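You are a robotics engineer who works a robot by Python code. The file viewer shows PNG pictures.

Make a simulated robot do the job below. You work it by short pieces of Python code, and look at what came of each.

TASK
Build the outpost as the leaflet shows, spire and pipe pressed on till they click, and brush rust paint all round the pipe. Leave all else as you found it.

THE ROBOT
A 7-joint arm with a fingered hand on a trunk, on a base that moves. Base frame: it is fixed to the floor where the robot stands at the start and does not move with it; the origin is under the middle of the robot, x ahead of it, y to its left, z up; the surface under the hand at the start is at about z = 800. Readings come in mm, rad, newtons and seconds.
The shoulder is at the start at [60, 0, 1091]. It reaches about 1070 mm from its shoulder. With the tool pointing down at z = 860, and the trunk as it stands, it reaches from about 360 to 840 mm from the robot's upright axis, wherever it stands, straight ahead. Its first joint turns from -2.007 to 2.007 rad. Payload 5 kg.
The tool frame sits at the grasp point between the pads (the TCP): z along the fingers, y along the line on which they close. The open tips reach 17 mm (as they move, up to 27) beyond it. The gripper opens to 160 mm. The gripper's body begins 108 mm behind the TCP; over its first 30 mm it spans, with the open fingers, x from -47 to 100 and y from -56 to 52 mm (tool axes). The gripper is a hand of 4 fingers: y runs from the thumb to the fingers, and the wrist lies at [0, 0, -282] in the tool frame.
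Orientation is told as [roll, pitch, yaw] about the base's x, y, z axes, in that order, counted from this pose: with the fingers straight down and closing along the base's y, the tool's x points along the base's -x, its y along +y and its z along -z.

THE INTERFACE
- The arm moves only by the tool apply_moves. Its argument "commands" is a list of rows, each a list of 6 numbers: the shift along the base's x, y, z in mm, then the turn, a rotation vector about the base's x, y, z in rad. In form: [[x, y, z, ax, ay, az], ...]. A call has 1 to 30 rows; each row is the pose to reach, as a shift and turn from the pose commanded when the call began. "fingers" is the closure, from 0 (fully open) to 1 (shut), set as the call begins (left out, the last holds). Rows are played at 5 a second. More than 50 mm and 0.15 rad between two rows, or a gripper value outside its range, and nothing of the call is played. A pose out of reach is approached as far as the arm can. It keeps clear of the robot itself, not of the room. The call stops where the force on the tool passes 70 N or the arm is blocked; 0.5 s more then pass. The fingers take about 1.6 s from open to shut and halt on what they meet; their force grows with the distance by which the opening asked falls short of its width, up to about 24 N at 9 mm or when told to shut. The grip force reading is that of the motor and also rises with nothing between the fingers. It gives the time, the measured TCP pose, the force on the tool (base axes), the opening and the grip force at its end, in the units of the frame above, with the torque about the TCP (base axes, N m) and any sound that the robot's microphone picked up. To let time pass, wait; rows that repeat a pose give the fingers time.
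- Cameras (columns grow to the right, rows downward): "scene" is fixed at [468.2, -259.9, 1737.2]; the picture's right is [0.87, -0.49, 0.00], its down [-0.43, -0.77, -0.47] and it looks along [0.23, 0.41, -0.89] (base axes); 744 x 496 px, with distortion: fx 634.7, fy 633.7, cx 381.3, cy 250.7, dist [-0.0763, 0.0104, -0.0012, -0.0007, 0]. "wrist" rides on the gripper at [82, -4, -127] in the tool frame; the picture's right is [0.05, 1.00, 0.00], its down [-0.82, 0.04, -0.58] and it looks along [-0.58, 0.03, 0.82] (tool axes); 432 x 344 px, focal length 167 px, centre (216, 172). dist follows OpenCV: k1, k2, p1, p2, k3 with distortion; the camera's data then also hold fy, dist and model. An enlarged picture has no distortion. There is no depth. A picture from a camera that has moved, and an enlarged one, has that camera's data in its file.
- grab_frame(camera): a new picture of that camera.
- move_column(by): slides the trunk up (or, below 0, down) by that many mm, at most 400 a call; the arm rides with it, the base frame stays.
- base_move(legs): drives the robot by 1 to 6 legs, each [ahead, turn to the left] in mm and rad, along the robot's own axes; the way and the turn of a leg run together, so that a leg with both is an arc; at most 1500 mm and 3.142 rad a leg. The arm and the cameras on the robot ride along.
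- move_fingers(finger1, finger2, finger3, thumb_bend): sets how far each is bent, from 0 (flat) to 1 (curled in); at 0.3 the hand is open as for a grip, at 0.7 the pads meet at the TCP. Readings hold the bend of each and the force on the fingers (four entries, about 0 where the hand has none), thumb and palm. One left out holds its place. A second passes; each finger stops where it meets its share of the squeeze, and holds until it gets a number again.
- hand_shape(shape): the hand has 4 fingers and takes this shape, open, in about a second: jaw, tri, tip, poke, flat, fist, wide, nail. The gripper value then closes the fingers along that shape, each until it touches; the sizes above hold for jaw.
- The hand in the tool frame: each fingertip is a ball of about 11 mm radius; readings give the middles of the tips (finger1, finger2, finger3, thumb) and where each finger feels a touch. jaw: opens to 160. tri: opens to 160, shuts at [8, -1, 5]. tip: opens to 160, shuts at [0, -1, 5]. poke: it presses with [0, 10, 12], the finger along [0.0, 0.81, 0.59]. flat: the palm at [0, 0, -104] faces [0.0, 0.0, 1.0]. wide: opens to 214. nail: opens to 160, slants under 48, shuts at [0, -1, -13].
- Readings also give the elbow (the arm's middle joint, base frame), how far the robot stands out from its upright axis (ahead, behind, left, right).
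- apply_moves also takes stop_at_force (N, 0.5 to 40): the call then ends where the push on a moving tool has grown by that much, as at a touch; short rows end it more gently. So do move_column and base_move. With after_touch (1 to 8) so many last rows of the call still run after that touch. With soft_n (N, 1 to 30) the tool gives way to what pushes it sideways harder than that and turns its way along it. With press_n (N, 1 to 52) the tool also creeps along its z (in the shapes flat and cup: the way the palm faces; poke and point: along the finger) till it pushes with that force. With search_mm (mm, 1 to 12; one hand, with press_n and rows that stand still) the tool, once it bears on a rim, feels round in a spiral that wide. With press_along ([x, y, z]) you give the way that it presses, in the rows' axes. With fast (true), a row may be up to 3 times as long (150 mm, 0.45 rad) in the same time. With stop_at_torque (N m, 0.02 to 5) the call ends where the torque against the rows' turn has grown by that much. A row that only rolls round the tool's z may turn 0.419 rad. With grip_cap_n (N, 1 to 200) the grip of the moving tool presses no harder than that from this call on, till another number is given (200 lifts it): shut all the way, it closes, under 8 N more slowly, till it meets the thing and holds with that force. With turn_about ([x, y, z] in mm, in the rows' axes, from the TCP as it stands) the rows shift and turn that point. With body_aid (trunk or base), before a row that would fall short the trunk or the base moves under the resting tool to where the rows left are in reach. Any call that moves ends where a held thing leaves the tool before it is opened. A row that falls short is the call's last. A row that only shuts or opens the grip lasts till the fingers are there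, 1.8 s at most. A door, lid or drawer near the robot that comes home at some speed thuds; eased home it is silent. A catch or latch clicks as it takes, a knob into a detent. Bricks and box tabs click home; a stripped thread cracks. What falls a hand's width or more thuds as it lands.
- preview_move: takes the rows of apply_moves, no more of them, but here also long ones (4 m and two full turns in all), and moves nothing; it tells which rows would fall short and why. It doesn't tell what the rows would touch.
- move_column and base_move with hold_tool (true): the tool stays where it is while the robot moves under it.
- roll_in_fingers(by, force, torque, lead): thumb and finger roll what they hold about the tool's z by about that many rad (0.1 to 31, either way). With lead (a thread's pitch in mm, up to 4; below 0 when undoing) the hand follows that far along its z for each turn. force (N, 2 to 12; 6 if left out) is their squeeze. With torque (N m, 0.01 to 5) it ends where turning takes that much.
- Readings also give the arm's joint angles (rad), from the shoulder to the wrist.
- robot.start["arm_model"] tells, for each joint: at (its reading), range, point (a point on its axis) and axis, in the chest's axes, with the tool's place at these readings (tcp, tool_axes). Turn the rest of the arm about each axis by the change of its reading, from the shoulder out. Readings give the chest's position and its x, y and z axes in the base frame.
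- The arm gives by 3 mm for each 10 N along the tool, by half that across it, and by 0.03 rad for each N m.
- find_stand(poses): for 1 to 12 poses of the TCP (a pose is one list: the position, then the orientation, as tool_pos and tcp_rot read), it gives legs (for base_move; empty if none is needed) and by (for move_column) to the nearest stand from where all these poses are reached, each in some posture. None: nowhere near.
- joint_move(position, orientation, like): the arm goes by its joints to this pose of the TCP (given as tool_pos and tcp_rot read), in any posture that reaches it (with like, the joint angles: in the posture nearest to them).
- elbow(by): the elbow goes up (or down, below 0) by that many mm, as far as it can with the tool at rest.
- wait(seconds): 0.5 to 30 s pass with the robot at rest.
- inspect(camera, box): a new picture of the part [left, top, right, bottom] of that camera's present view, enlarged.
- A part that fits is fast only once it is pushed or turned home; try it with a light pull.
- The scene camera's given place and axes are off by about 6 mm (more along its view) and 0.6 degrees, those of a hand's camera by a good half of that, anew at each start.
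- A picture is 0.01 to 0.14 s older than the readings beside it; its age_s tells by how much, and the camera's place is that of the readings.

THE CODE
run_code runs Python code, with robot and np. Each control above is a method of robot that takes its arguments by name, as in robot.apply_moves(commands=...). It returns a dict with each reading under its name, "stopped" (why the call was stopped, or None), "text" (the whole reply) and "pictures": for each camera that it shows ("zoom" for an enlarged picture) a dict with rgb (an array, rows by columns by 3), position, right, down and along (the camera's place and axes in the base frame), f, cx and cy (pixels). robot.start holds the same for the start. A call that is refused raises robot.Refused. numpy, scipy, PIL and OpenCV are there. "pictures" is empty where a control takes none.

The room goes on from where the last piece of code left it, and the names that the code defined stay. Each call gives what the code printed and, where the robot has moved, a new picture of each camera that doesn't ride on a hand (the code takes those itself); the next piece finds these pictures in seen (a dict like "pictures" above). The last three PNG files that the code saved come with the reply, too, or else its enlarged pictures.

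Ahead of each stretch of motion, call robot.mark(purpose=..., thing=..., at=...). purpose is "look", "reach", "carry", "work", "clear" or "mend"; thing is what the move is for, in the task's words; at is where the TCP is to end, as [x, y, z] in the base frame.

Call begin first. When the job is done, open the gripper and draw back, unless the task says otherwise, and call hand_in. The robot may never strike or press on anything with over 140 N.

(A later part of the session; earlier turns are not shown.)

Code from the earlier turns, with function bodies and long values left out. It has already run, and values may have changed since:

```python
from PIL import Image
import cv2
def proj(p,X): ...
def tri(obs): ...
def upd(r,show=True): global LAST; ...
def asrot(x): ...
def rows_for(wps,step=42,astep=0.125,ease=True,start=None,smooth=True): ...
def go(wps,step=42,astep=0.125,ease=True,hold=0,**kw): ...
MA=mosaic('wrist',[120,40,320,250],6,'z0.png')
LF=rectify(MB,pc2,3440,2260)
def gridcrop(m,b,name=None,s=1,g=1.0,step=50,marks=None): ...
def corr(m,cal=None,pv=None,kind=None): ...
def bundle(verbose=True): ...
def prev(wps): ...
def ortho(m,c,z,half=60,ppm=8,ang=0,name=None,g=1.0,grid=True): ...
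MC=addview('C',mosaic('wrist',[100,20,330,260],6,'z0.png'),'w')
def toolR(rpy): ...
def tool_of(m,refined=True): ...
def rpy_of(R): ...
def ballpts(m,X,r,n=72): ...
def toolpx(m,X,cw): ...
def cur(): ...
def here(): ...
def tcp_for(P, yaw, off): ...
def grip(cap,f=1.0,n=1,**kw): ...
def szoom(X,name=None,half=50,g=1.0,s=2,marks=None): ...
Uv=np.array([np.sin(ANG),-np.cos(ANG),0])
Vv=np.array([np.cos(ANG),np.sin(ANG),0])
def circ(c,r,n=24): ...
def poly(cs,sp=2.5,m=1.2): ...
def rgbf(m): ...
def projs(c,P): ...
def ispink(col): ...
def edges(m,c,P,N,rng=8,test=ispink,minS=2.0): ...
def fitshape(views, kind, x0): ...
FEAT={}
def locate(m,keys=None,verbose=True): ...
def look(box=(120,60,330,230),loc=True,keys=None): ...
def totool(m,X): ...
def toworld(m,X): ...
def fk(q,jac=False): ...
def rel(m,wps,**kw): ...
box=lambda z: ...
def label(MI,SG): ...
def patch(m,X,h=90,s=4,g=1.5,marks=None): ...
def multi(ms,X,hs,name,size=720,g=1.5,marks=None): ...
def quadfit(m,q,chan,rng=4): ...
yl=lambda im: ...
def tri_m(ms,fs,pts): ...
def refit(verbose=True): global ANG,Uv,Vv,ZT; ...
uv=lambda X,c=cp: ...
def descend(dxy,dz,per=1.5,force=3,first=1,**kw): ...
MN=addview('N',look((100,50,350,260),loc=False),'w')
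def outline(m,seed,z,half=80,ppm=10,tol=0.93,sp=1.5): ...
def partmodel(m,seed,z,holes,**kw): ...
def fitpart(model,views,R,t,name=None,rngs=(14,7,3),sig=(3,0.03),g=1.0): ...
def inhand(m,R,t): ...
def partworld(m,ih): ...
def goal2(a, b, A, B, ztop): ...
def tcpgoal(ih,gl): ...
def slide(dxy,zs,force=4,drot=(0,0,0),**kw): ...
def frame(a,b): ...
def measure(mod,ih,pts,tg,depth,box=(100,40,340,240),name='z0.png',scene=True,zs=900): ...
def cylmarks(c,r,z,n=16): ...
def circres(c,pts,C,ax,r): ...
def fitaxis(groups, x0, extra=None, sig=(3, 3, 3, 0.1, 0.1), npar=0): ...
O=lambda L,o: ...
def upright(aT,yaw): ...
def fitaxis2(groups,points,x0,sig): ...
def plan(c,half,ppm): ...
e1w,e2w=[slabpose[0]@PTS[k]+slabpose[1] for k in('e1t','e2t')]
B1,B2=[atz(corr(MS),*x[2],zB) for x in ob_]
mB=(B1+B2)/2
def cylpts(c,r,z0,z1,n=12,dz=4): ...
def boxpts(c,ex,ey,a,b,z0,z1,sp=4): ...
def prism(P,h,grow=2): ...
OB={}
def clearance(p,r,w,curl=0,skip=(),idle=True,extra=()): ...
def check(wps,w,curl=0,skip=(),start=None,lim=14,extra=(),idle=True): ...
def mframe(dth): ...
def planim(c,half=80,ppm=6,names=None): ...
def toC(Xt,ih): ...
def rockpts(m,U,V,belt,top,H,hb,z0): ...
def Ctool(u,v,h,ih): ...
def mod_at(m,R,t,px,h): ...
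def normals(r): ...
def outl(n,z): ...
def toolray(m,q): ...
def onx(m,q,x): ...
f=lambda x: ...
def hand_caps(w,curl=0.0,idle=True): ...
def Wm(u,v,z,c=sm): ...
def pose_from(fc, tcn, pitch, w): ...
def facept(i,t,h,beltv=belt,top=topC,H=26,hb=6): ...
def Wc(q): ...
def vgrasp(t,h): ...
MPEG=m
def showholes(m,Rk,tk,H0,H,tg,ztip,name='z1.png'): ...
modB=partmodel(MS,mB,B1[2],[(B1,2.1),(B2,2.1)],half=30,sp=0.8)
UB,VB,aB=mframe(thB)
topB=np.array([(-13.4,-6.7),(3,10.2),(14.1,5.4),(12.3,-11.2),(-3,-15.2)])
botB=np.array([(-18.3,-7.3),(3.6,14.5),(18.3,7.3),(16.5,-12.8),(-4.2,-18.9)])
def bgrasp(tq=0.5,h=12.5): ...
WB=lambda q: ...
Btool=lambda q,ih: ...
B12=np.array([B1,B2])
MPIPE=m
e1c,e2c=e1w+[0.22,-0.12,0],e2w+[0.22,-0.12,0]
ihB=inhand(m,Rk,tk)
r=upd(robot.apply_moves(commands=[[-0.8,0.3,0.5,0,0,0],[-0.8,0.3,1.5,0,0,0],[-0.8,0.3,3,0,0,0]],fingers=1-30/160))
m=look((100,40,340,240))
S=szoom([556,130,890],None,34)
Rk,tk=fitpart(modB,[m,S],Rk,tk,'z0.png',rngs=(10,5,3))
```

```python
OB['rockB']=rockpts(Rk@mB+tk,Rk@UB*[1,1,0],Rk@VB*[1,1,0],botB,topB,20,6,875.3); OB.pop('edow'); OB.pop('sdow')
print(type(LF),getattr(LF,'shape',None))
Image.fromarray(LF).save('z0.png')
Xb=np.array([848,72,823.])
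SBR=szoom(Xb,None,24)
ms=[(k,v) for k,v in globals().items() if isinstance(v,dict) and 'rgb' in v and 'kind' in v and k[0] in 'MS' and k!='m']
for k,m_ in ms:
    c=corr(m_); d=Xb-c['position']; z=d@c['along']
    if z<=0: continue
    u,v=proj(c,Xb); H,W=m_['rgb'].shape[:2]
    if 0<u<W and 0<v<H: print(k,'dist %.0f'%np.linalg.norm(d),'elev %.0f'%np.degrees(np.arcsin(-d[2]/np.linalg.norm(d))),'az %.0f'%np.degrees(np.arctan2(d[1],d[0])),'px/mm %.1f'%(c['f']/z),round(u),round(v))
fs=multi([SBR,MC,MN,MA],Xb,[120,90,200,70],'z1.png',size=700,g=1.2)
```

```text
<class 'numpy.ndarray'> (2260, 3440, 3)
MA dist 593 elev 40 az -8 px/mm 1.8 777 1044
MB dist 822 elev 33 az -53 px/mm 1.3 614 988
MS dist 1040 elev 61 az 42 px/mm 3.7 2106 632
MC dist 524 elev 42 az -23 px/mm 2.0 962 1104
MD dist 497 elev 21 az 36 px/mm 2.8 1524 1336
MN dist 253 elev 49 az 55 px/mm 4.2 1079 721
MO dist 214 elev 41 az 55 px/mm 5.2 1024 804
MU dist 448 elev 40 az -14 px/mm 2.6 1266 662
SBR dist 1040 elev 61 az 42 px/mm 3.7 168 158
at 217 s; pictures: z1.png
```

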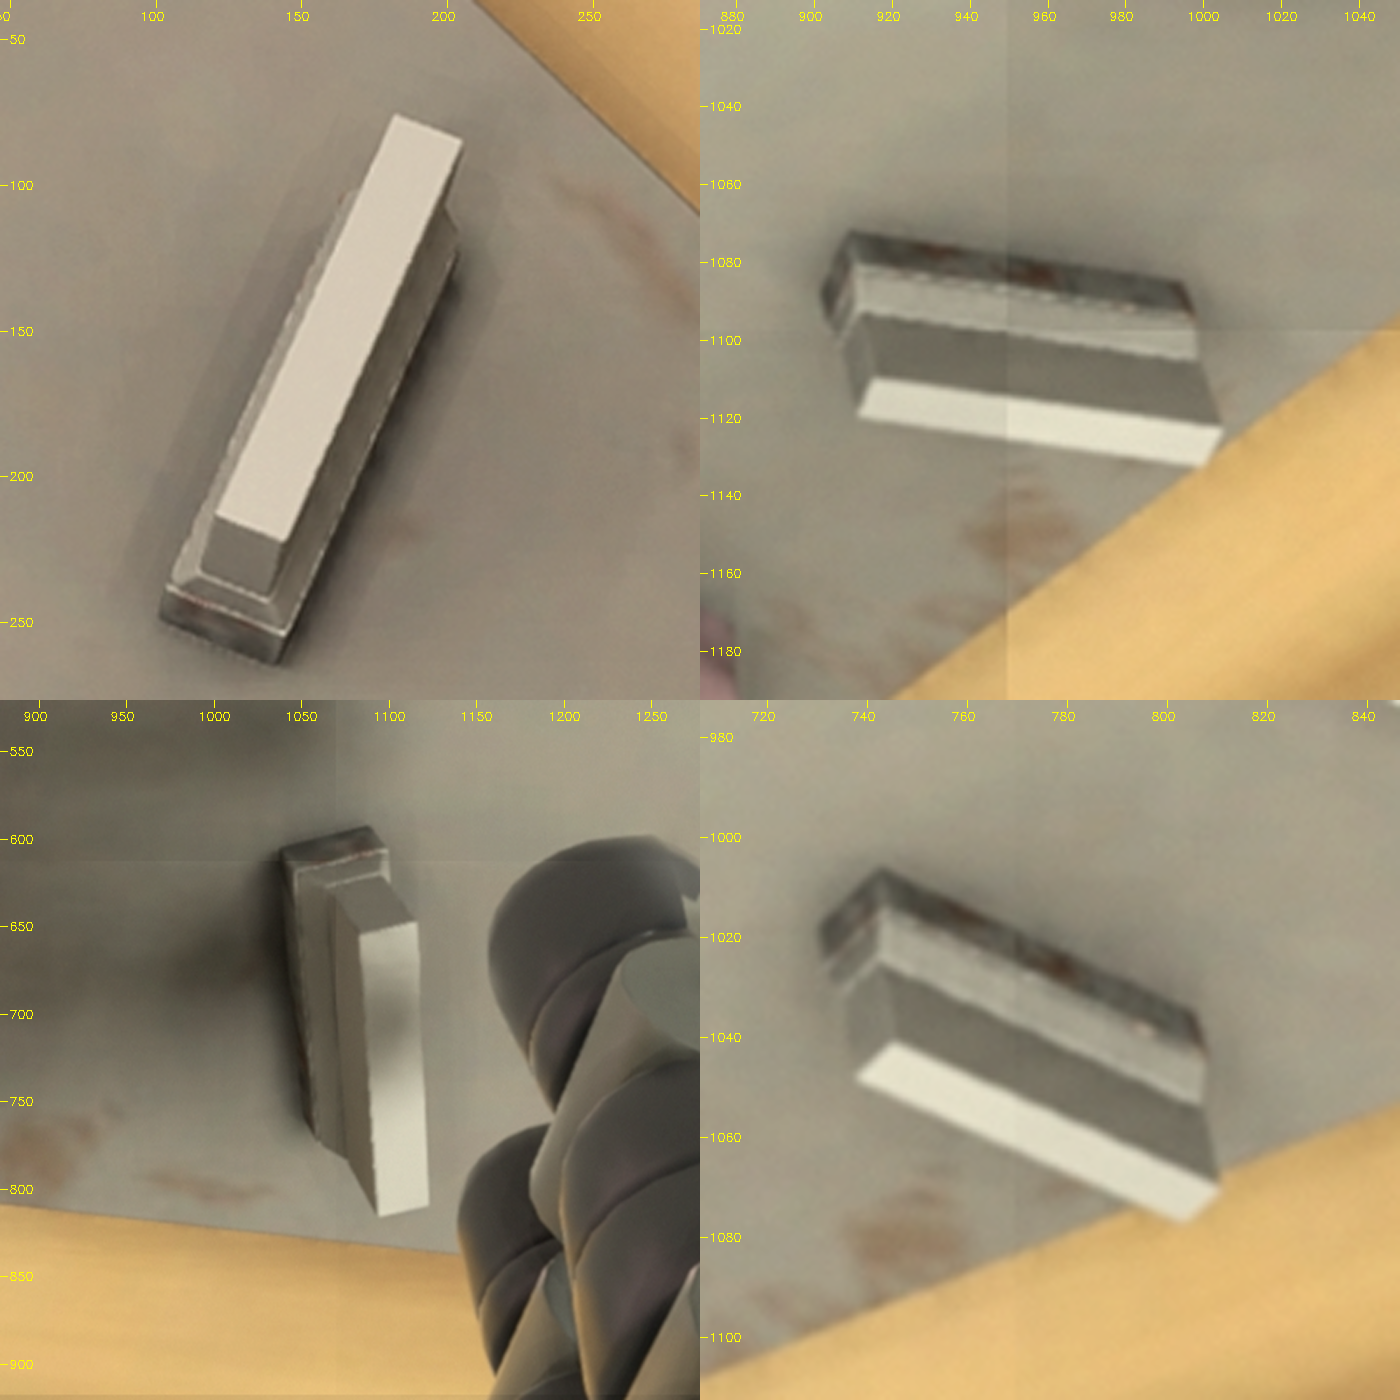

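```python
cams=[corr(x) for x in(SBR,MC,MN,MA)]
# top corners: near-left, near-right, far-right, far-left as seen by the scene camera
obs={'nl':[(0,215,513),(1,1221,428),(2,418,922),(3,1220,1191)],'nr':[(0,288,541),(1,1202,467),(2,360,936),(3,1186,1224)],'fr':[(0,463,140),(1,858,415),(2,380,1217),(3,855,1080)],'fl':[(0,396,114),(1,876,378),(2,428,1206),(3,894,1043)]}
alt={'nl':[(0,215,513),(1,876,378),(2,418,922),(3,894,1043)],'nr':[(0,288,541),(1,858,415),(2,360,936),(3,855,1080)],'fr':[(0,463,140),(1,1202,467),(2,380,1217),(3,1186,1224)],'fl':[(0,396,114),(1,1221,428),(2,428,1206),(3,1220,1191)]}
BT={}
for k,L in alt.items():
    X,e=tri([(cams[i],*fs[i](x,y)) for i,x,y in L]); BT[k]=X; print(k,X,np.round(e,2))
for k,L in {'bot nl':[(0,158,616),(1,851,231),(2,371,826),(3,882,868)],'bot nr':[(0,278,665),(1,820,288),(2,281,849),(3,818,930)],'foot nl':[(0,167,585),(1,856,264),(2,388,851),(3,882,915)],'foot nr':[(0,291,630),(2,295,872)],'neck nl':[(0,201,569),(1,862,313),(2,381,876),(3,882,963)]}.items():
    X,e=tri([(cams[i],*fs[i](x,y)) for i,x,y in L]); BT[k]=X; print(k,X,np.round(e,2))
Image.fromarray(LF).resize((1720,1130),Image.LANCZOS).save('z0.png')
```

```text
nl [822.3  59.3 837.1] [0.1 0.1 0.1 0.1]
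nr [826.3  53.7 837.1] [0.1 0.3 0.1 0.2]
fr [863.1  80.3 837.4] [0.1 0.2 0.1 0.3]
fl [859.4  85.5 837.1] [0.1 0.4 0.2 0.3]
bot nl [821.   61.5 813.7] [0.1 0.1 0.1 0.2]
bot nr [827.8  52.  813.3] [0.2 0.7 0.2 0.6]
foot nl [820.8  61.1 820.3] [0.2 0.6 0.3 0.6]
foot nr [828.1  52.  819.8] [0.3 0.3]
neck nl [822.7  59.3 825.5] [0.2 0.1 0.2 0.1]
at 217 s; pictures: z0.png
```

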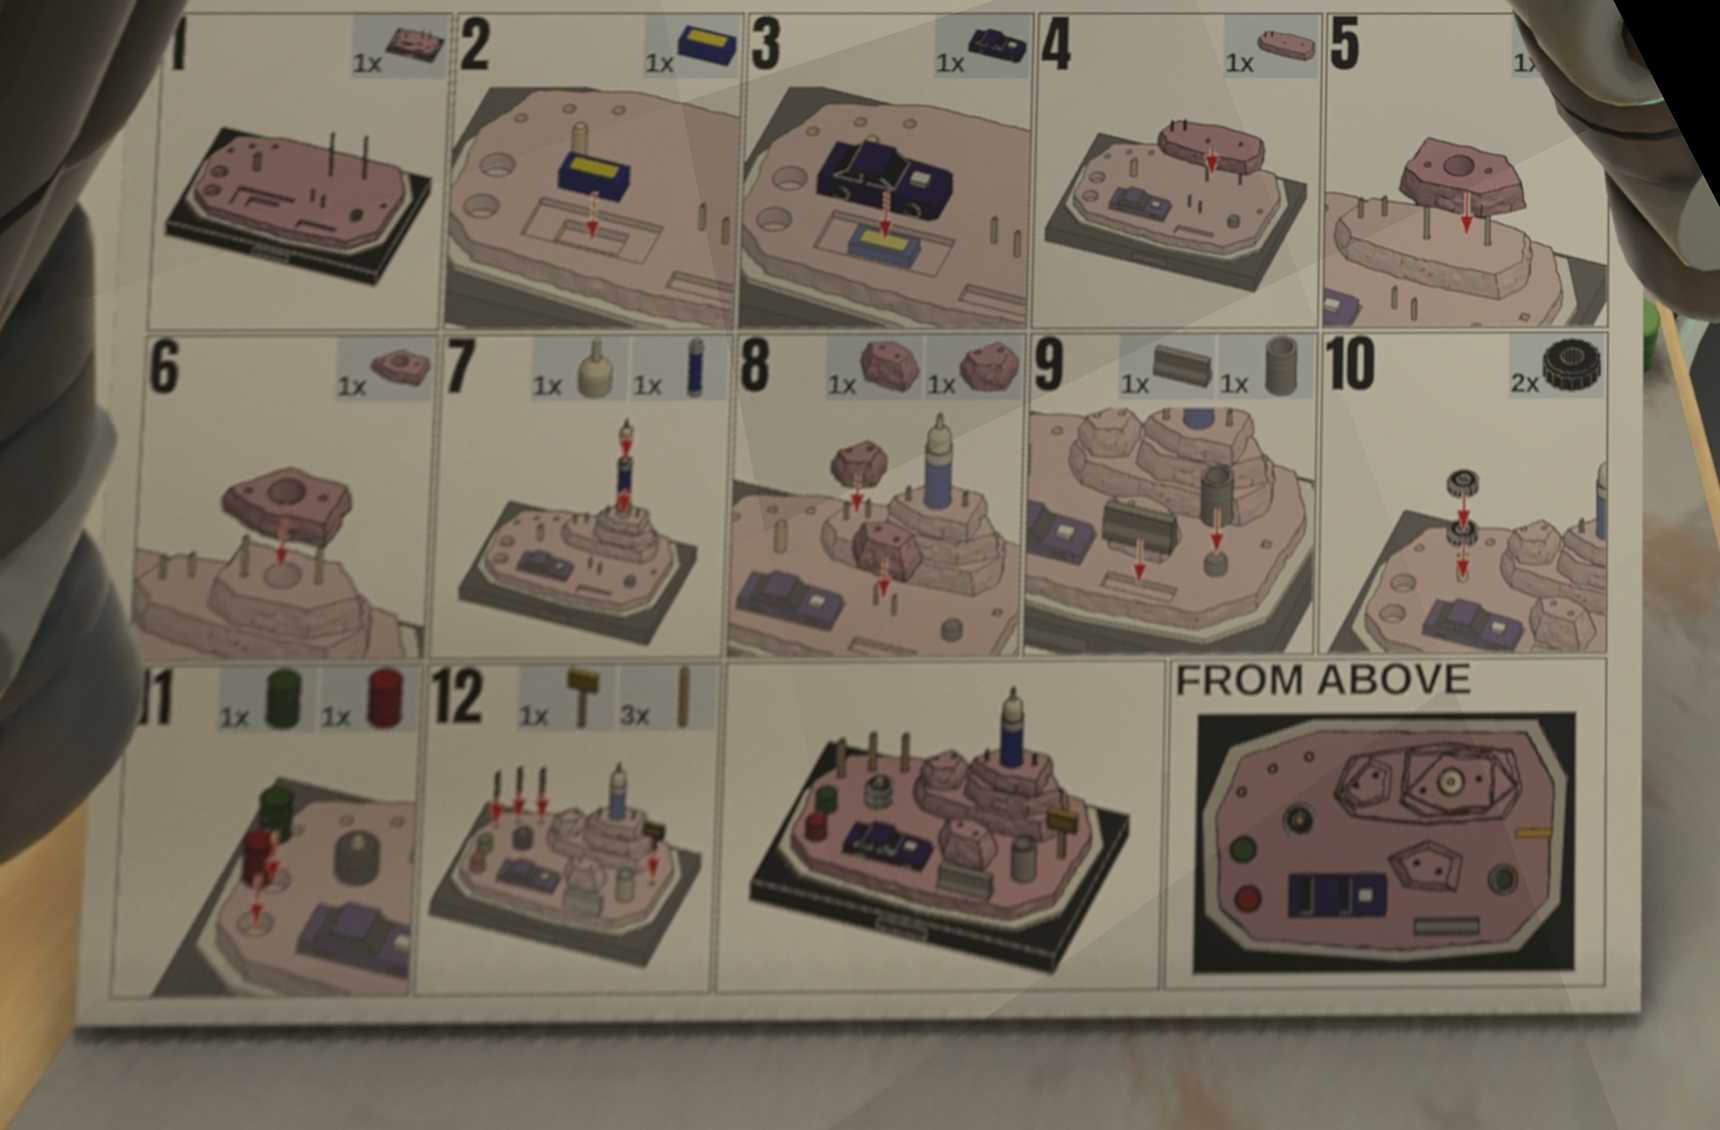

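```python
cBar=np.mean([BT[k] for k in('nl','nr','fr','fl')],0); d=(BT['fr']+BT['fl']-BT['nl']-BT['nr'])/2; aBar=np.arctan2(d[1],d[0]); print(cBar,aBar,np.linalg.norm(d))
eB=np.array([np.cos(aBar),np.sin(aBar),0]); nB=np.array([-eB[1],eB[0],0])
slotc=np.r_[FEAT['slot'][:2],855.2]
mk=[slotc+Uv*a*23.45+Vv*b*6.53-[0,0,dz] for a in(1,-1) for b in(1,-1) for dz in(0,3,4,5,6)]
Image.fromarray(np.hstack([gridcrop(MPEG,[850,440,960,550],None,6,1.1,step=20,marks=projs(corr(MPEG),np.array(mk))),gridcrop(MPIPE,[1215,445,1325,555],None,6,1.1,step=20,marks=projs(corr(MPIPE),np.array(mk)))])).save('z0.png')
sk=('barrier',)
for dep in(4,):
  for du in(0,8,12,16):
    for h in(18,20):
      row=[]
      for pitch in(0,-0.2,-0.35):
        z=855.2-dep+h; c=slotc+Uv*du; c[2]=z
        p,rq=pose_from(c-Vv*12.3,c+Vv*13.6,pitch,4.6)
        cl=clearance(p,rq,4.6,1.65,skip=sk+('base',)); k=min(cl,key=lambda n:cl[n][0]); row.append('%.1f %s/%s'%(cl[k][0],k,cl[k][1]))
      print('V',du,h,row,np.round(rq,2))
  for h in(18,20):
      row=[]
      for pitch in(0.15,0.25,0.35):
        c=slotc.copy(); c[2]=855.2-dep+h
        p,rq=pose_from(c+Uv*32,c-Uv*33,pitch,43.7)
        cl=clearance(p,rq,43.7,1.65,skip=sk+('base',)); row.append({n:(round(float(d),1),nm) for n,(d,nm) in cl.items() if d<8})
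      print('U',h,row,np.round(rq,2))
```

```text
[842.8  69.7 837.2] 0.6206422162412887 45.45012811882615
V 0 18 ['-7.4 rockC/thtip', '-6.7 rockC/thtip', '-6.2 rockC/thtip'] [ 0.1 -0.3  1.8]
V 0 20 ['-6.2 rockC/thtip', '-5.7 rockC/thtip', '-5.2 rockC/thtip'] [ 0.1 -0.3  1.8]
V 8 18 ['-3.8 rockC/thtip', '-3.2 rockC/thtip', '-3.0 rockC/thtip'] [ 0.1 -0.3  1.8]
V 8 20 ['-2.8 rockC/thtip', '-2.2 rockC/thtip', '-2.1 rockC/thtip'] [ 0.1 -0.3  1.8]
V 12 18 ['-1.7 rockC/thtip', '-1.4 rockC/thtip', '-1.3 rockC/thtip'] [ 0.1 -0.3  1.8]
V 12 20 ['-0.6 rockC/thtip', '-0.5 rockC/thtip', '-0.5 rockC/thtip'] [ 0.1 -0.3  1.8]
V 16 18 ['0.9 rockC/thtip', '1.2 rockC/thtip', '1.3 rockC/thtip'] [ 0.1 -0.3  1.8]
V 16 20 ['1.7 rockC/thtip', '1.8 rockC/thtip', '1.8 rockC/thtip'] [ 0.1 -0.3  1.8]
U 18 [{'car': (1.6, 'thtip')}, {'car': (1.6, 'thtip')}, {'car': (1.6, 'thtip')}] [ 0.   0.3 -3. ]
U 20 [{'car': (2.7, 'thtip')}, {'car': (2.7, 'thtip')}, {'car': (2.7, 'thtip')}] [ 0.   0.3 -3. ]
at 217 s; pictures: z0.png
```

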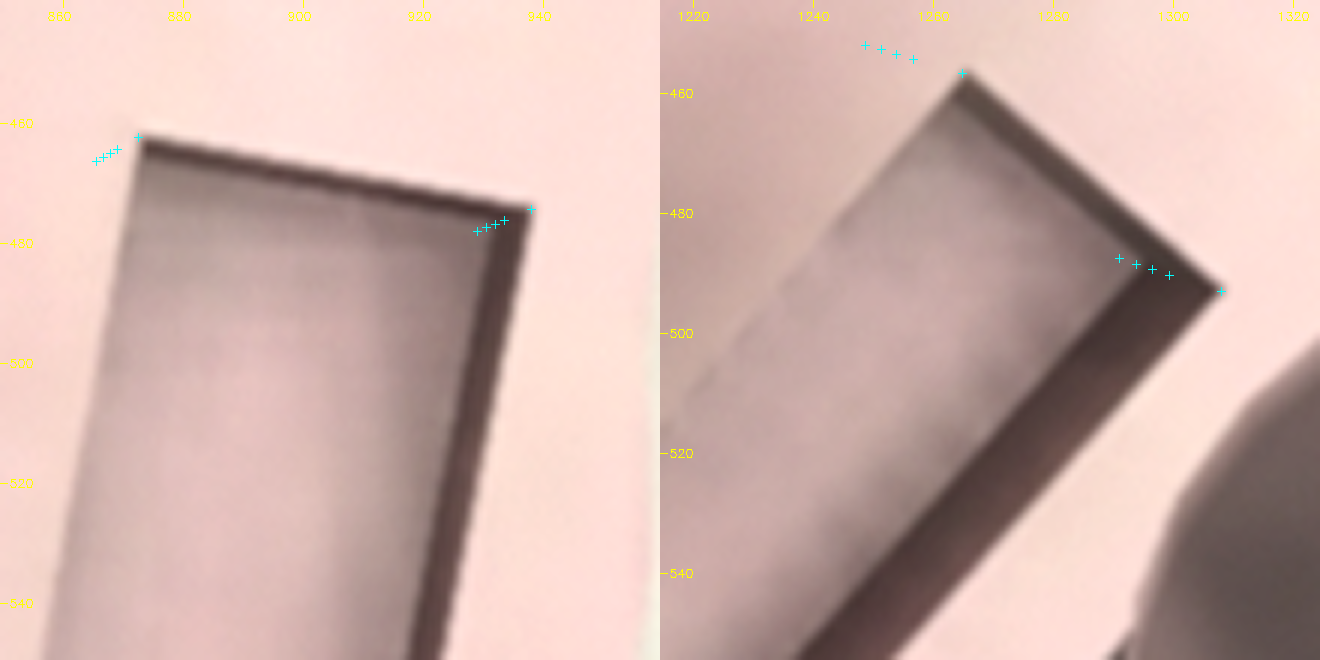

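```python
OB['barrier']=np.vstack([boxpts(cBar,eB,nB,22.7,3.35,820,837.2),boxpts(cBar,eB,nB,22.7,5.85,813.3,820)])
def rectmodel(c,ex,ey,a,b,sp=1.2):
    P=[];N=[]
    for s in(1,-1):
        for t in np.arange(-a+1,a-0.9,sp): P.append(c+ex*t+ey*b*s); N.append(-ey*s)
        for t in np.arange(-b+0.8,b-0.7,sp/3): P.append(c+ex*a*s+ey*t); N.append(-ex*s)
    return np.array(P),np.array(N)
modR=rectmodel(cBar,eB,nB,22.72,3.35)
_edges=edges if '_edges' not in globals() else _edges
PINK=[True]
def edges(m,c,P,N,rng=8,test=ispink,minS=2.0): return _edges(m,c,P,N,rng,test if PINK[0] else None,minS)
def fitany(*a,**k):
    PINK[0]=False
    try: return fitpart(*a,**k)
    finally: PINK[0]=True
R_,t_=fitany(modR,[SBR,MC,MN,MA],np.eye(3),np.zeros(3),None,rngs=(3,2),sig=(1,0.01))
c=cBar.copy(); c[2]=813.3+19.7
gR,rpR=pose_from(c-eB*32,c+eB*33,0.22,43.7); print(gR,rpR)
p0,r0=cur()
wps=[(p0+[-2,4,22],r0),((560,205,948),r0),((650,235,948),rpR),((775,165,912),rpR),(gR+[0,0,45],rpR),(gR+[0,0,26],rpR)]
check(wps,31,0,lim=25); check([(gR,rpR)],62,0,start=(gR+[0,0,26],asrot(rpR)),lim=25); check([(gR,rpR)],44,1.65,start=(gR+[0,0,2],asrot(rpR)),lim=25,skip=('barrier',)); print(prev(wps+[(gR,rpR)]),len(rows_for(wps,36,0.12)))
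```

```text
fit n [102, 102, 102, 102] med 0.25 d [ 0.   0.  -0.2] rot mrad [-10.5 -20.4  -0.9]
[841.3  70.  837.9] (np.float64(0.030759526070475593), 0.22, np.float64(2.1914385430362415))
clear: {'barrier': (7.6, 'thnail', [841, 70, 864]), 'rockB': (8.3, 'thtip', [550, 150, 909]), 'rockD': (13.9, 'f2tip', [550, 150, 909]), 'rockA': (16.5, 'f2tip', [550, 150, 909]), 'slab': (16.6, 'thnail', [550, 150, 909])}
clear: {'barrier': (7.2, 'thtip', [841, 70, 838]), 'brush': (7.8, 'idle-30', [841, 70, 838])}
clear: {'brush': (20.9, 'idle-30', [841, 70, 838])}
every row is in reach 14
at 217 s; pictures: scene
```

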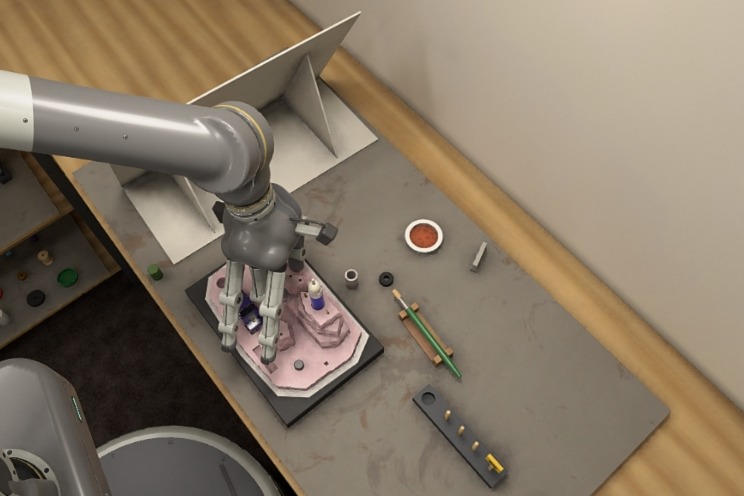

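```python
cl=clearance(p0,r0,62,0); print({n:(round(float(d),1),nm) for n,(d,nm) in cl.items() if d<18})
if min(d for d,_ in cl.values())>6:
    robot.mark(purpose='reach',thing='barrier',at=[float(x) for x in gR])
    wps[-1]=(gR+[0,0,14],rpR)
    r=go(wps,step=36,astep=0.12,hold=1,fingers=1-62/160); print(r['fingertips'],r['elbow'])
    MN2=look((100,40,340,260),loc=False)
    Rw,tw=fitany(modR,[MN2],np.eye(3),np.zeros(3),'z0.png',rngs=(14,7,3),sig=(2,0.004)); print(Rw@cBar+tw-cBar)
    ihw=inhand(MN2,Rw,tw); print([ihw[0]@X+ihw[1] for X in(c-eB*22.7,c+eB*22.7)])
    gridcrop(MN2,[300,300,1150,900],'z1.png',1.4,1.3);
```

```text
{'slab': (14.8, 'f2tip'), 'rockD': (16.1, 'f2tip'), 'rockC': (11.5, 'f2tip')}
t 220.0 pos [843.2, 70.2, 855.3] rot [0.028, 0.212, 2.188] F [0.4, -0.5, 0.3] w 62.1 ff [0.0, 0.0, 0.0, 0.0, 0.1, 0.0] stop None
    ["joints allow a turn about the tool's z of: [1.396, -5.585]"]
[[30.1, 123.1, -15.2], [-0.5, 40.9, 6.2], [-29.8, 124.4, -15.0], [-0.2, -42.4, 4.0]] [432.5, 221.2, 1179.5]
fit n [91] med 0.33 d [1.3 0.  0.3] rot mrad [0.9 0.4 0. ]
[1.3 0.  0.3]
[array([-2.5, 21. , 22. ]), array([ -2.6, -24.3,  20.7])]
at 220 s; pictures: scene, z0.png, z1.png
```

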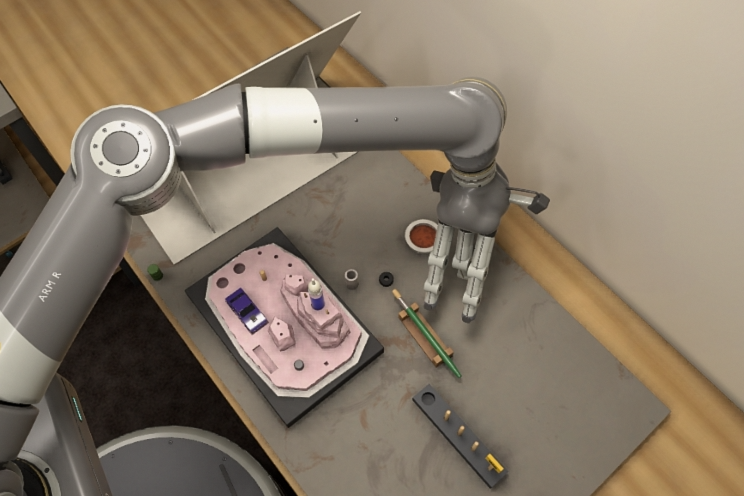

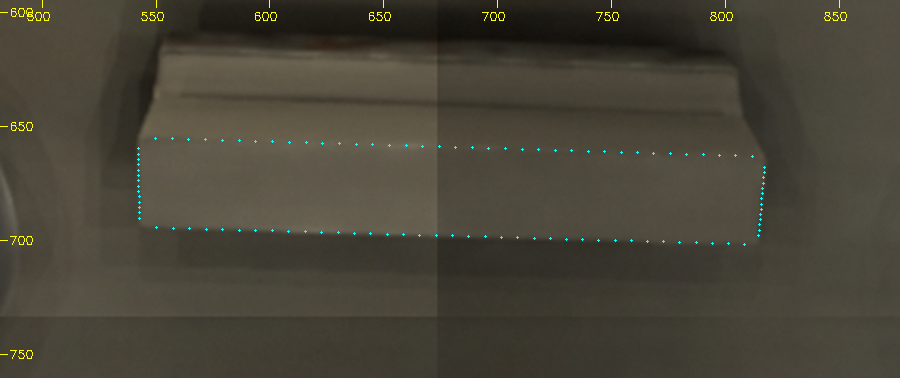

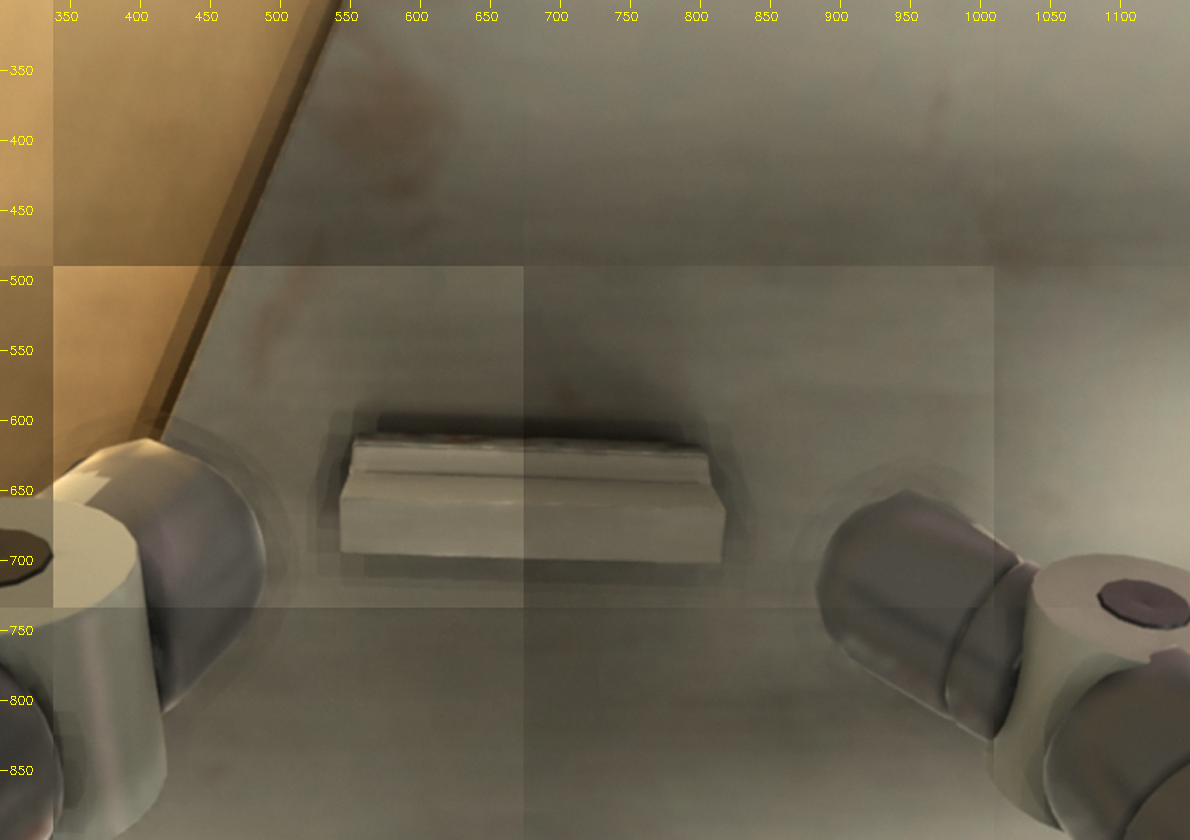

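```python
p,Rt=tool_of(MN2); d=Rt@np.array([-2.55,-0.7,16.3]); print(d)
r=upd(robot.apply_moves(commands=[[d[0]*k,d[1]*k,d[2]*q,0,0,0] for k,q in((.5,.3),(.8,.65),(.8,.9),(.8,1),(.8,1))]))
MR=look((100,40,340,260),loc=False)
Rw,tw=fitany(modR,[MR],Rw,tw,None,rngs=(14,7,3),sig=(2,0.004)); ihw=inhand(MR,Rw,tw); print([ihw[0]@X+ihw[1] for X in(c-eB*22.7,c+eB*22.7)],r['fingertips'])
gridcrop(MR,[300,400,1150,1000],'z1.png',1.3,1.5);
```

```text
[  0.7  -0.6 -16.5]
t 221.1 pos [841.4, 70.4, 837.1] rot [0.025, 0.214, 2.189] F [0.7, -0.8, -0.6] w 62.1 ff [0.0, 0.0, 0.0, 0.1, 0.0, 0.1] stop None
    ["joints allow a turn about the tool's z of: [1.396, -5.585]"]
fit n [100] med 0.45 d [-0.   0.5 -0. ] rot mrad [ 0.7  1.8 -1. ]
[array([ 0.5, 20.5,  4.7]), array([  0.3, -24.9,   3.6])] [[30.1, 123.1, -15.2], [-0.5, 40.9, 6.2], [-29.8, 124.4, -15.0], [-0.2, -42.4, 4.0]]
at 221 s; pictures: scene, z1.png
```

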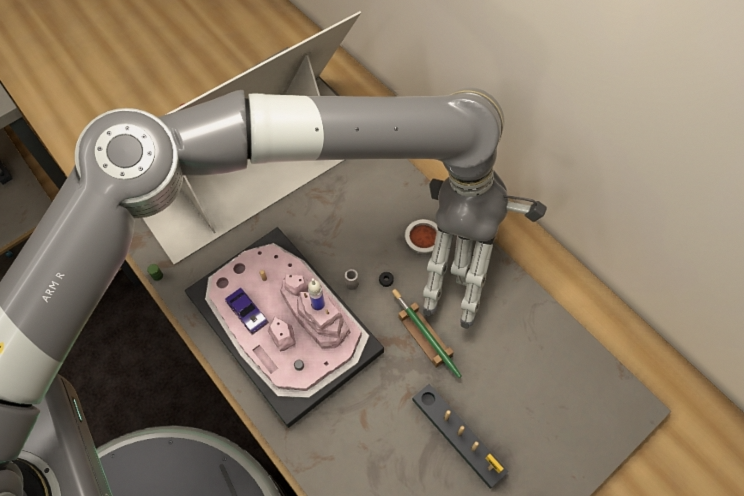

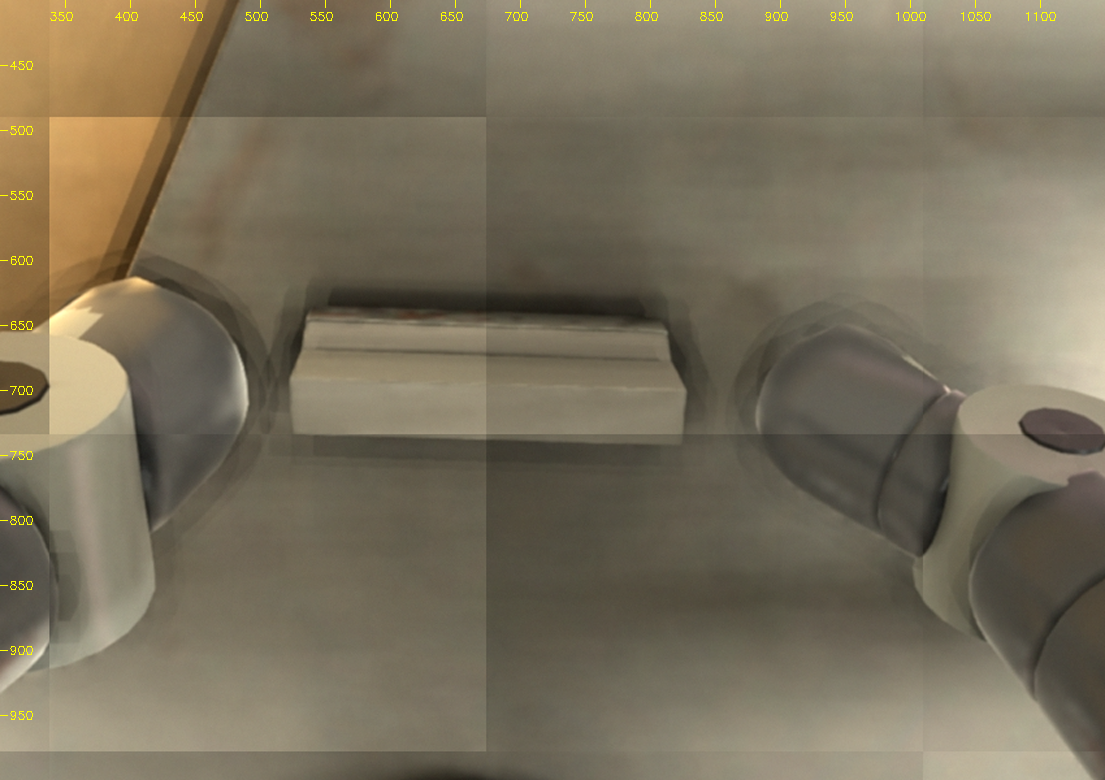

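```python
r=upd(robot.apply_moves(commands=[[0,0,0.7,0,0,0]]*2,fingers=1.0,grip_cap_n=6)); print(r['fingertips'],r['grip_force']); normals(r)
MR3=look((100,40,340,260),loc=False)
Rw3,tw3=fitany(modR,[MR3],Rw,tw,'z0.png',rngs=(14,7,3),sig=(3,0.02)); ihR=inhand(MR3,Rw3,tw3)
print([ihR[0]@X+ihR[1] for X in(c-eB*22.7,c+eB*22.7)],'tilt',Rw3[:2,2]*1000)
gridcrop(MR3,[300,400,1150,1000],'z1.png',1.3,1.5);
R12=np.array([cBar-eB*22.7,cBar+eB*22.7]); RT=np.array([slotc+Uv*22.7,slotc-Uv*22.7])
glR=goal2(R12[0],R12[1],RT[0],RT[1],850.2+23.85); pP,rP=tcpgoal(ihR,glR); rq=rP.as_euler('xyz'); print(pP,rq)
print({n:(round(float(d),1),nm) for n,(d,nm) in clearance(pP,rP,r['width'],1.65,skip=('barrier',)).items() if d<15})
```

```text
t 223.0 pos [841.5, 70.7, 836.9] rot [0.025, 0.214, 2.189] F [0.1, -0.1, -0.2] w 42.5 ff [0.0, 4.9, 0.0, 0.0, 5.0, 0.0] stop None
    ['touch: [-, [0.4, 23.2, 5.2], -, [0.6, -23.3, 3.4]]', "joints allow a turn about the tool's z of: [1.396, -5.585]"]
[[29.6, 106.8, -2.1], [-0.3, 31.6, 6.0], [-30.1, 107.9, -2.5], [0.0, -32.6, 3.3]] 5.6
  tip 1 len 8.5 side 5 down -5
  tip 3 len 9.3 side 4 down 1
fit n [76] med 0.26 d [ 0.6 -1.6  5.1] rot mrad [ 2.3 -3.2 -2. ]
[array([ 3.4, 21.2, -0. ]), array([  3.4, -24.1,  -1.2])] tilt [-0.9 -3.9]
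[466.8  68.8 868.5] [ 0.   0.2 -3. ]
{'car': (1.9, 'thtip'), 'base': (-3.7, 'thtip'), 'plinth': (12.1, 'thnail')}
at 223 s; pictures: scene, z0.png, z1.png
```

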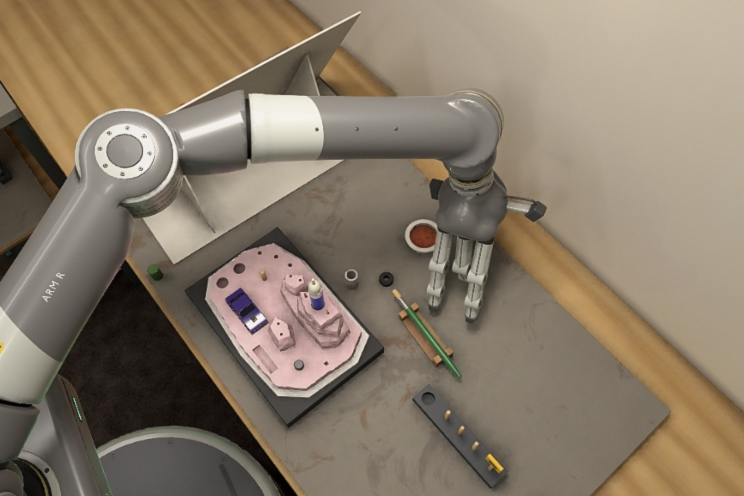

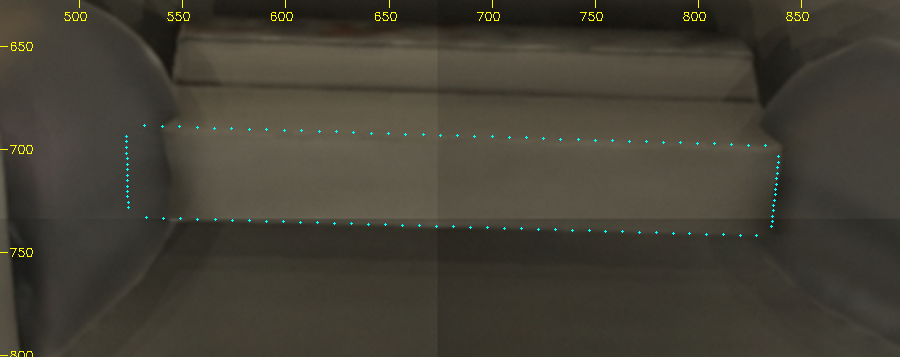

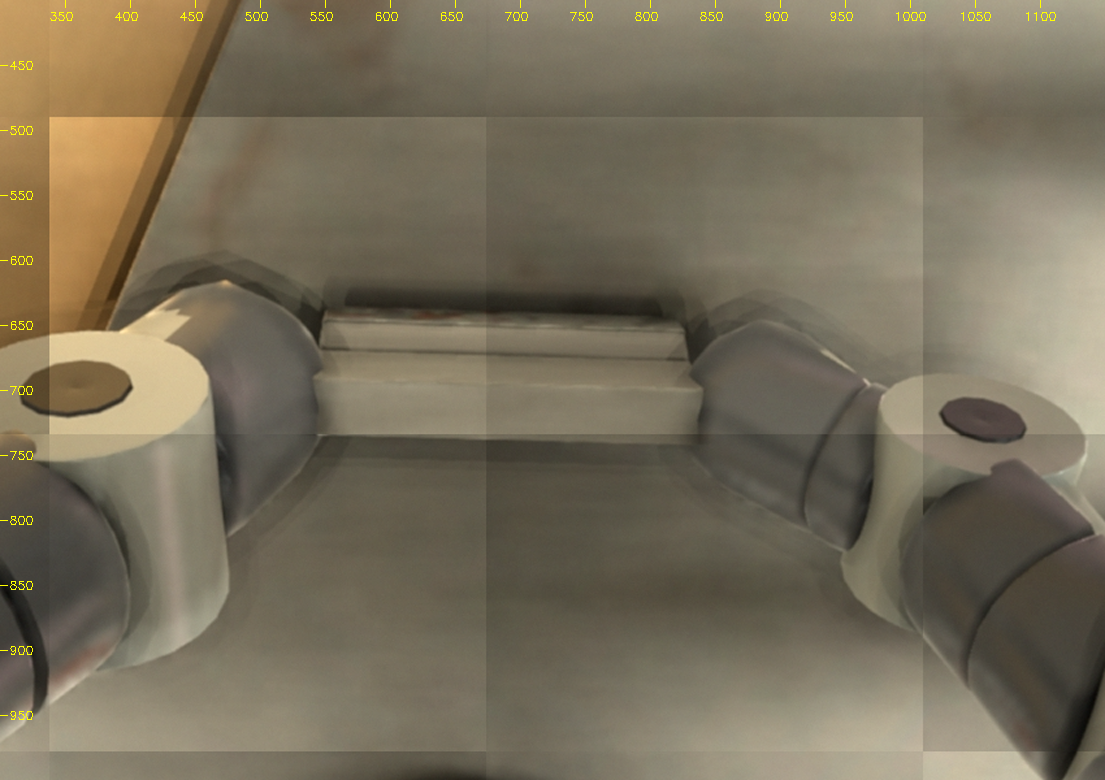

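```python
p,Rt=tool_of(MR3); R0_,t0_=partworld(MR3,ihw); t0_=t0_+Rt@np.array([0,2.1,0.0])
Rw3,tw3=fitany(modR,[MR3],R0_,t0_,'z0.png',rngs=(3,2),sig=(0.4,0.005)); ihR=inhand(MR3,Rw3,tw3)
print([ihR[0]@X+ihR[1] for X in(c-eB*22.7,c+eB*22.7)],'tilt',Rw3[:2,2]*1000, (Rw3@cBar+tw3))
pP,rP=tcpgoal(ihR,glR); rq=rP.as_euler('xyz'); print(pP,rq)
print({n:(round(float(d),1),nm) for n,(d,nm) in clearance(pP,rP,42.5,1.65,skip=('barrier',)).items() if d<15})
exR=[('bar',ihR[0]@(cBar-eB*20-[0,0,19])+ihR[1],ihR[0]@(cBar+eB*20-[0,0,19])+ihR[1],7)]
p0,r0=cur(); e0=r0.as_euler('xyz')
wps=[(p0+[0,-2,25],e0),((800,30,905),(e0[0],e0[1],2.35)),((670,-45,925),(e0[0],e0[1],2.75)),((520,-35,925),(rq[0],rq[1],3.2)),((468,20,912),rq),(pP+[-2,-6,22],rq),(pP+[0,0,11],rq)]
check(wps,42.5,1.65,skip=('barrier',),extra=exR,lim=25); print(prev(wps+[(pP,rq)]),len(rows_for(wps,34,0.1)))
```

```text
fit n [75] med 0.21 d [ 2.3 -0.8  5.4] rot mrad [ 0.1  0.  -0.4]
[array([ 3.6, 21.2, -0.3]), array([  3.4, -24.2,  -1.3])] tilt [ 2.1 -1.3] [844.7  68.5 842.7]
[466.7  68.8 868.4] [ 0.   0.2 -3. ]
{'car': (1.9, 'thtip'), 'base': (-3.7, 'thtip'), 'plinth': (11.9, 'idle-30')}
clear: {'base': (4.0, 'bar', [467, 69, 879]), 'car': (6.5, 'thtip', [467, 69, 879]), 'rockC': (16.1, 'bar', [467, 69, 879]), 'peg': (19.0, 'f2tip', [467, 69, 879]), 'brush': (21.1, 'idle-30', [842, 70, 845]), 'plinth': (22.5, 'idle-30', [467, 69, 879])}
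would fall short: row 6, 7, 8 (row 6: joint 4 at its end (1 is at the shoulder); short by 37.0 mm and 0.0 rad; the last pose is in reach with the trunk moved by -50.0 mm; with body_aid the robot looks for a place from which the rows are in reach) 17
at 223 s; pictures: scene, z0.png
```

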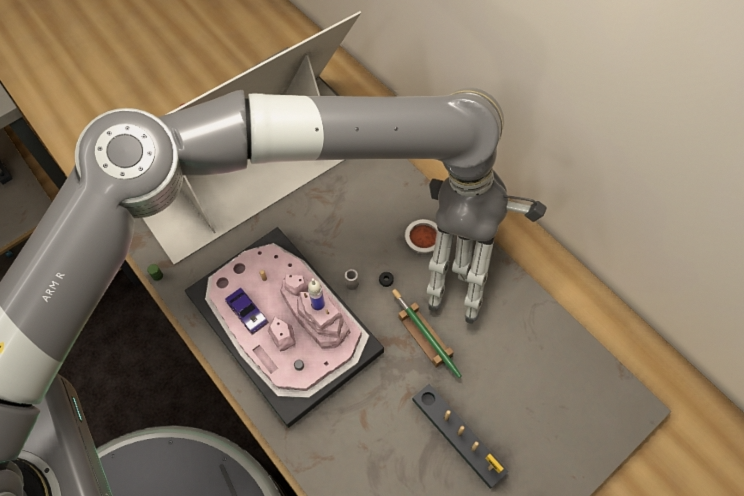

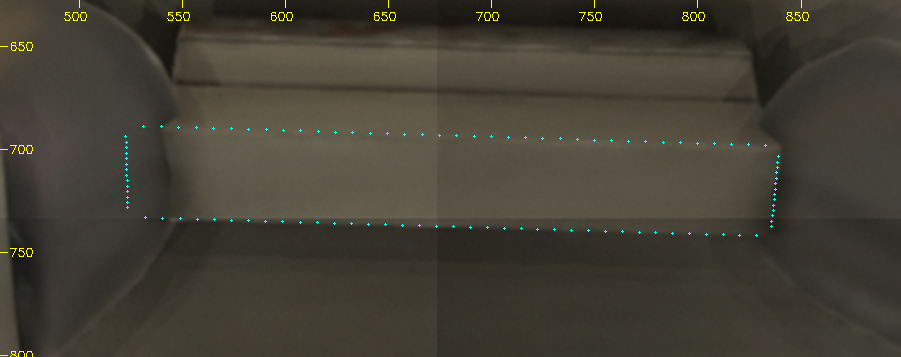

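```python
ihR=inhand(MR3,R0_,t0_)
im=gridcrop(MR3,[500,620,880,780],None,3,1.8).copy()
for u,v in projs(corr(MR3),modR[0]@R0_.T+t0_): cv2.circle(im,(int((u-500+.5)*3),int((v-620+.5)*3)),1,(0,255,255),-1)
Image.fromarray(im).save('z0.png')
pP,rP=tcpgoal(ihR,glR); rq=rP.as_euler('xyz'); print(pP,rq)
print({n:(round(float(d),1),nm) for n,(d,nm) in clearance(pP,rP,42.5,1.65,skip=('barrier',)).items() if d<15})
robot.mark(purpose='carry',thing='barrier',at=[float(x) for x in pP])
wps=[(p0+[0,-2,22],e0),((815,25,915),(e0[0],e0[1],2.35))]
r=go(wps,step=26,astep=0.1); normals(r)
r=upd(robot.base_move(legs=[[-64,0]])); print(r['robot x, y, heading']); normals(r)
MR4=look((100,40,340,260),loc=False); Rk,tk=partworld(MR4,ihR)
im=gridcrop(MR4,[500,620,880,780],None,3,1.5).copy()
for u,v in projs(corr(MR4),modR[0]@Rk.T+tk): cv2.circle(im,(int((u-500+.5)*3),int((v-620+.5)*3)),1,(0,255,255),-1)
Image.fromarray(im).save('z1.png')
```

```text
[468.4  70.5 873.8] [ 0.   0.2 -3. ]
{'car': (1.4, 'thtip'), 'base': (-0.4, 'thnail')}
t 224.5 pos [815.5, 25.2, 914.4] rot [0.031, 0.215, 2.355] F [-0.3, -0.6, 0.1] w 42.5 ff [0.1, 4.9, 0.0, 0.0, 5.0, 0.0] stop None
    ['touch: [-, [0.7, 22.4, 6.3], -, [-0.1, -22.4, 4.2]]', "joints allow a turn about the tool's z of: [2.269, -5.411]"]
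  tip 1 len 9.3 side 6 down 2
  tip 3 len 10.2 side -1 down 5
t 225.6 pos [751.6, 25.0, 913.4] rot [0.033, 0.215, 2.353] F [1.1, -0.9, -0.4] w 42.5 ff [0.0, 4.8, 0.0, 0.1, 4.8, 0.0] stop None
    ['touch: [-, [0.4, 22.4, 5.5], -, [-0.2, -23.7, 3.9]]']
[1.3, 0.4, -0.002]
  tip 1 len 9.2 side 4 down -3
  tip 3 len 8.9 side -1 down 4
at 226 s; pictures: scene, z0.png, z1.png
```

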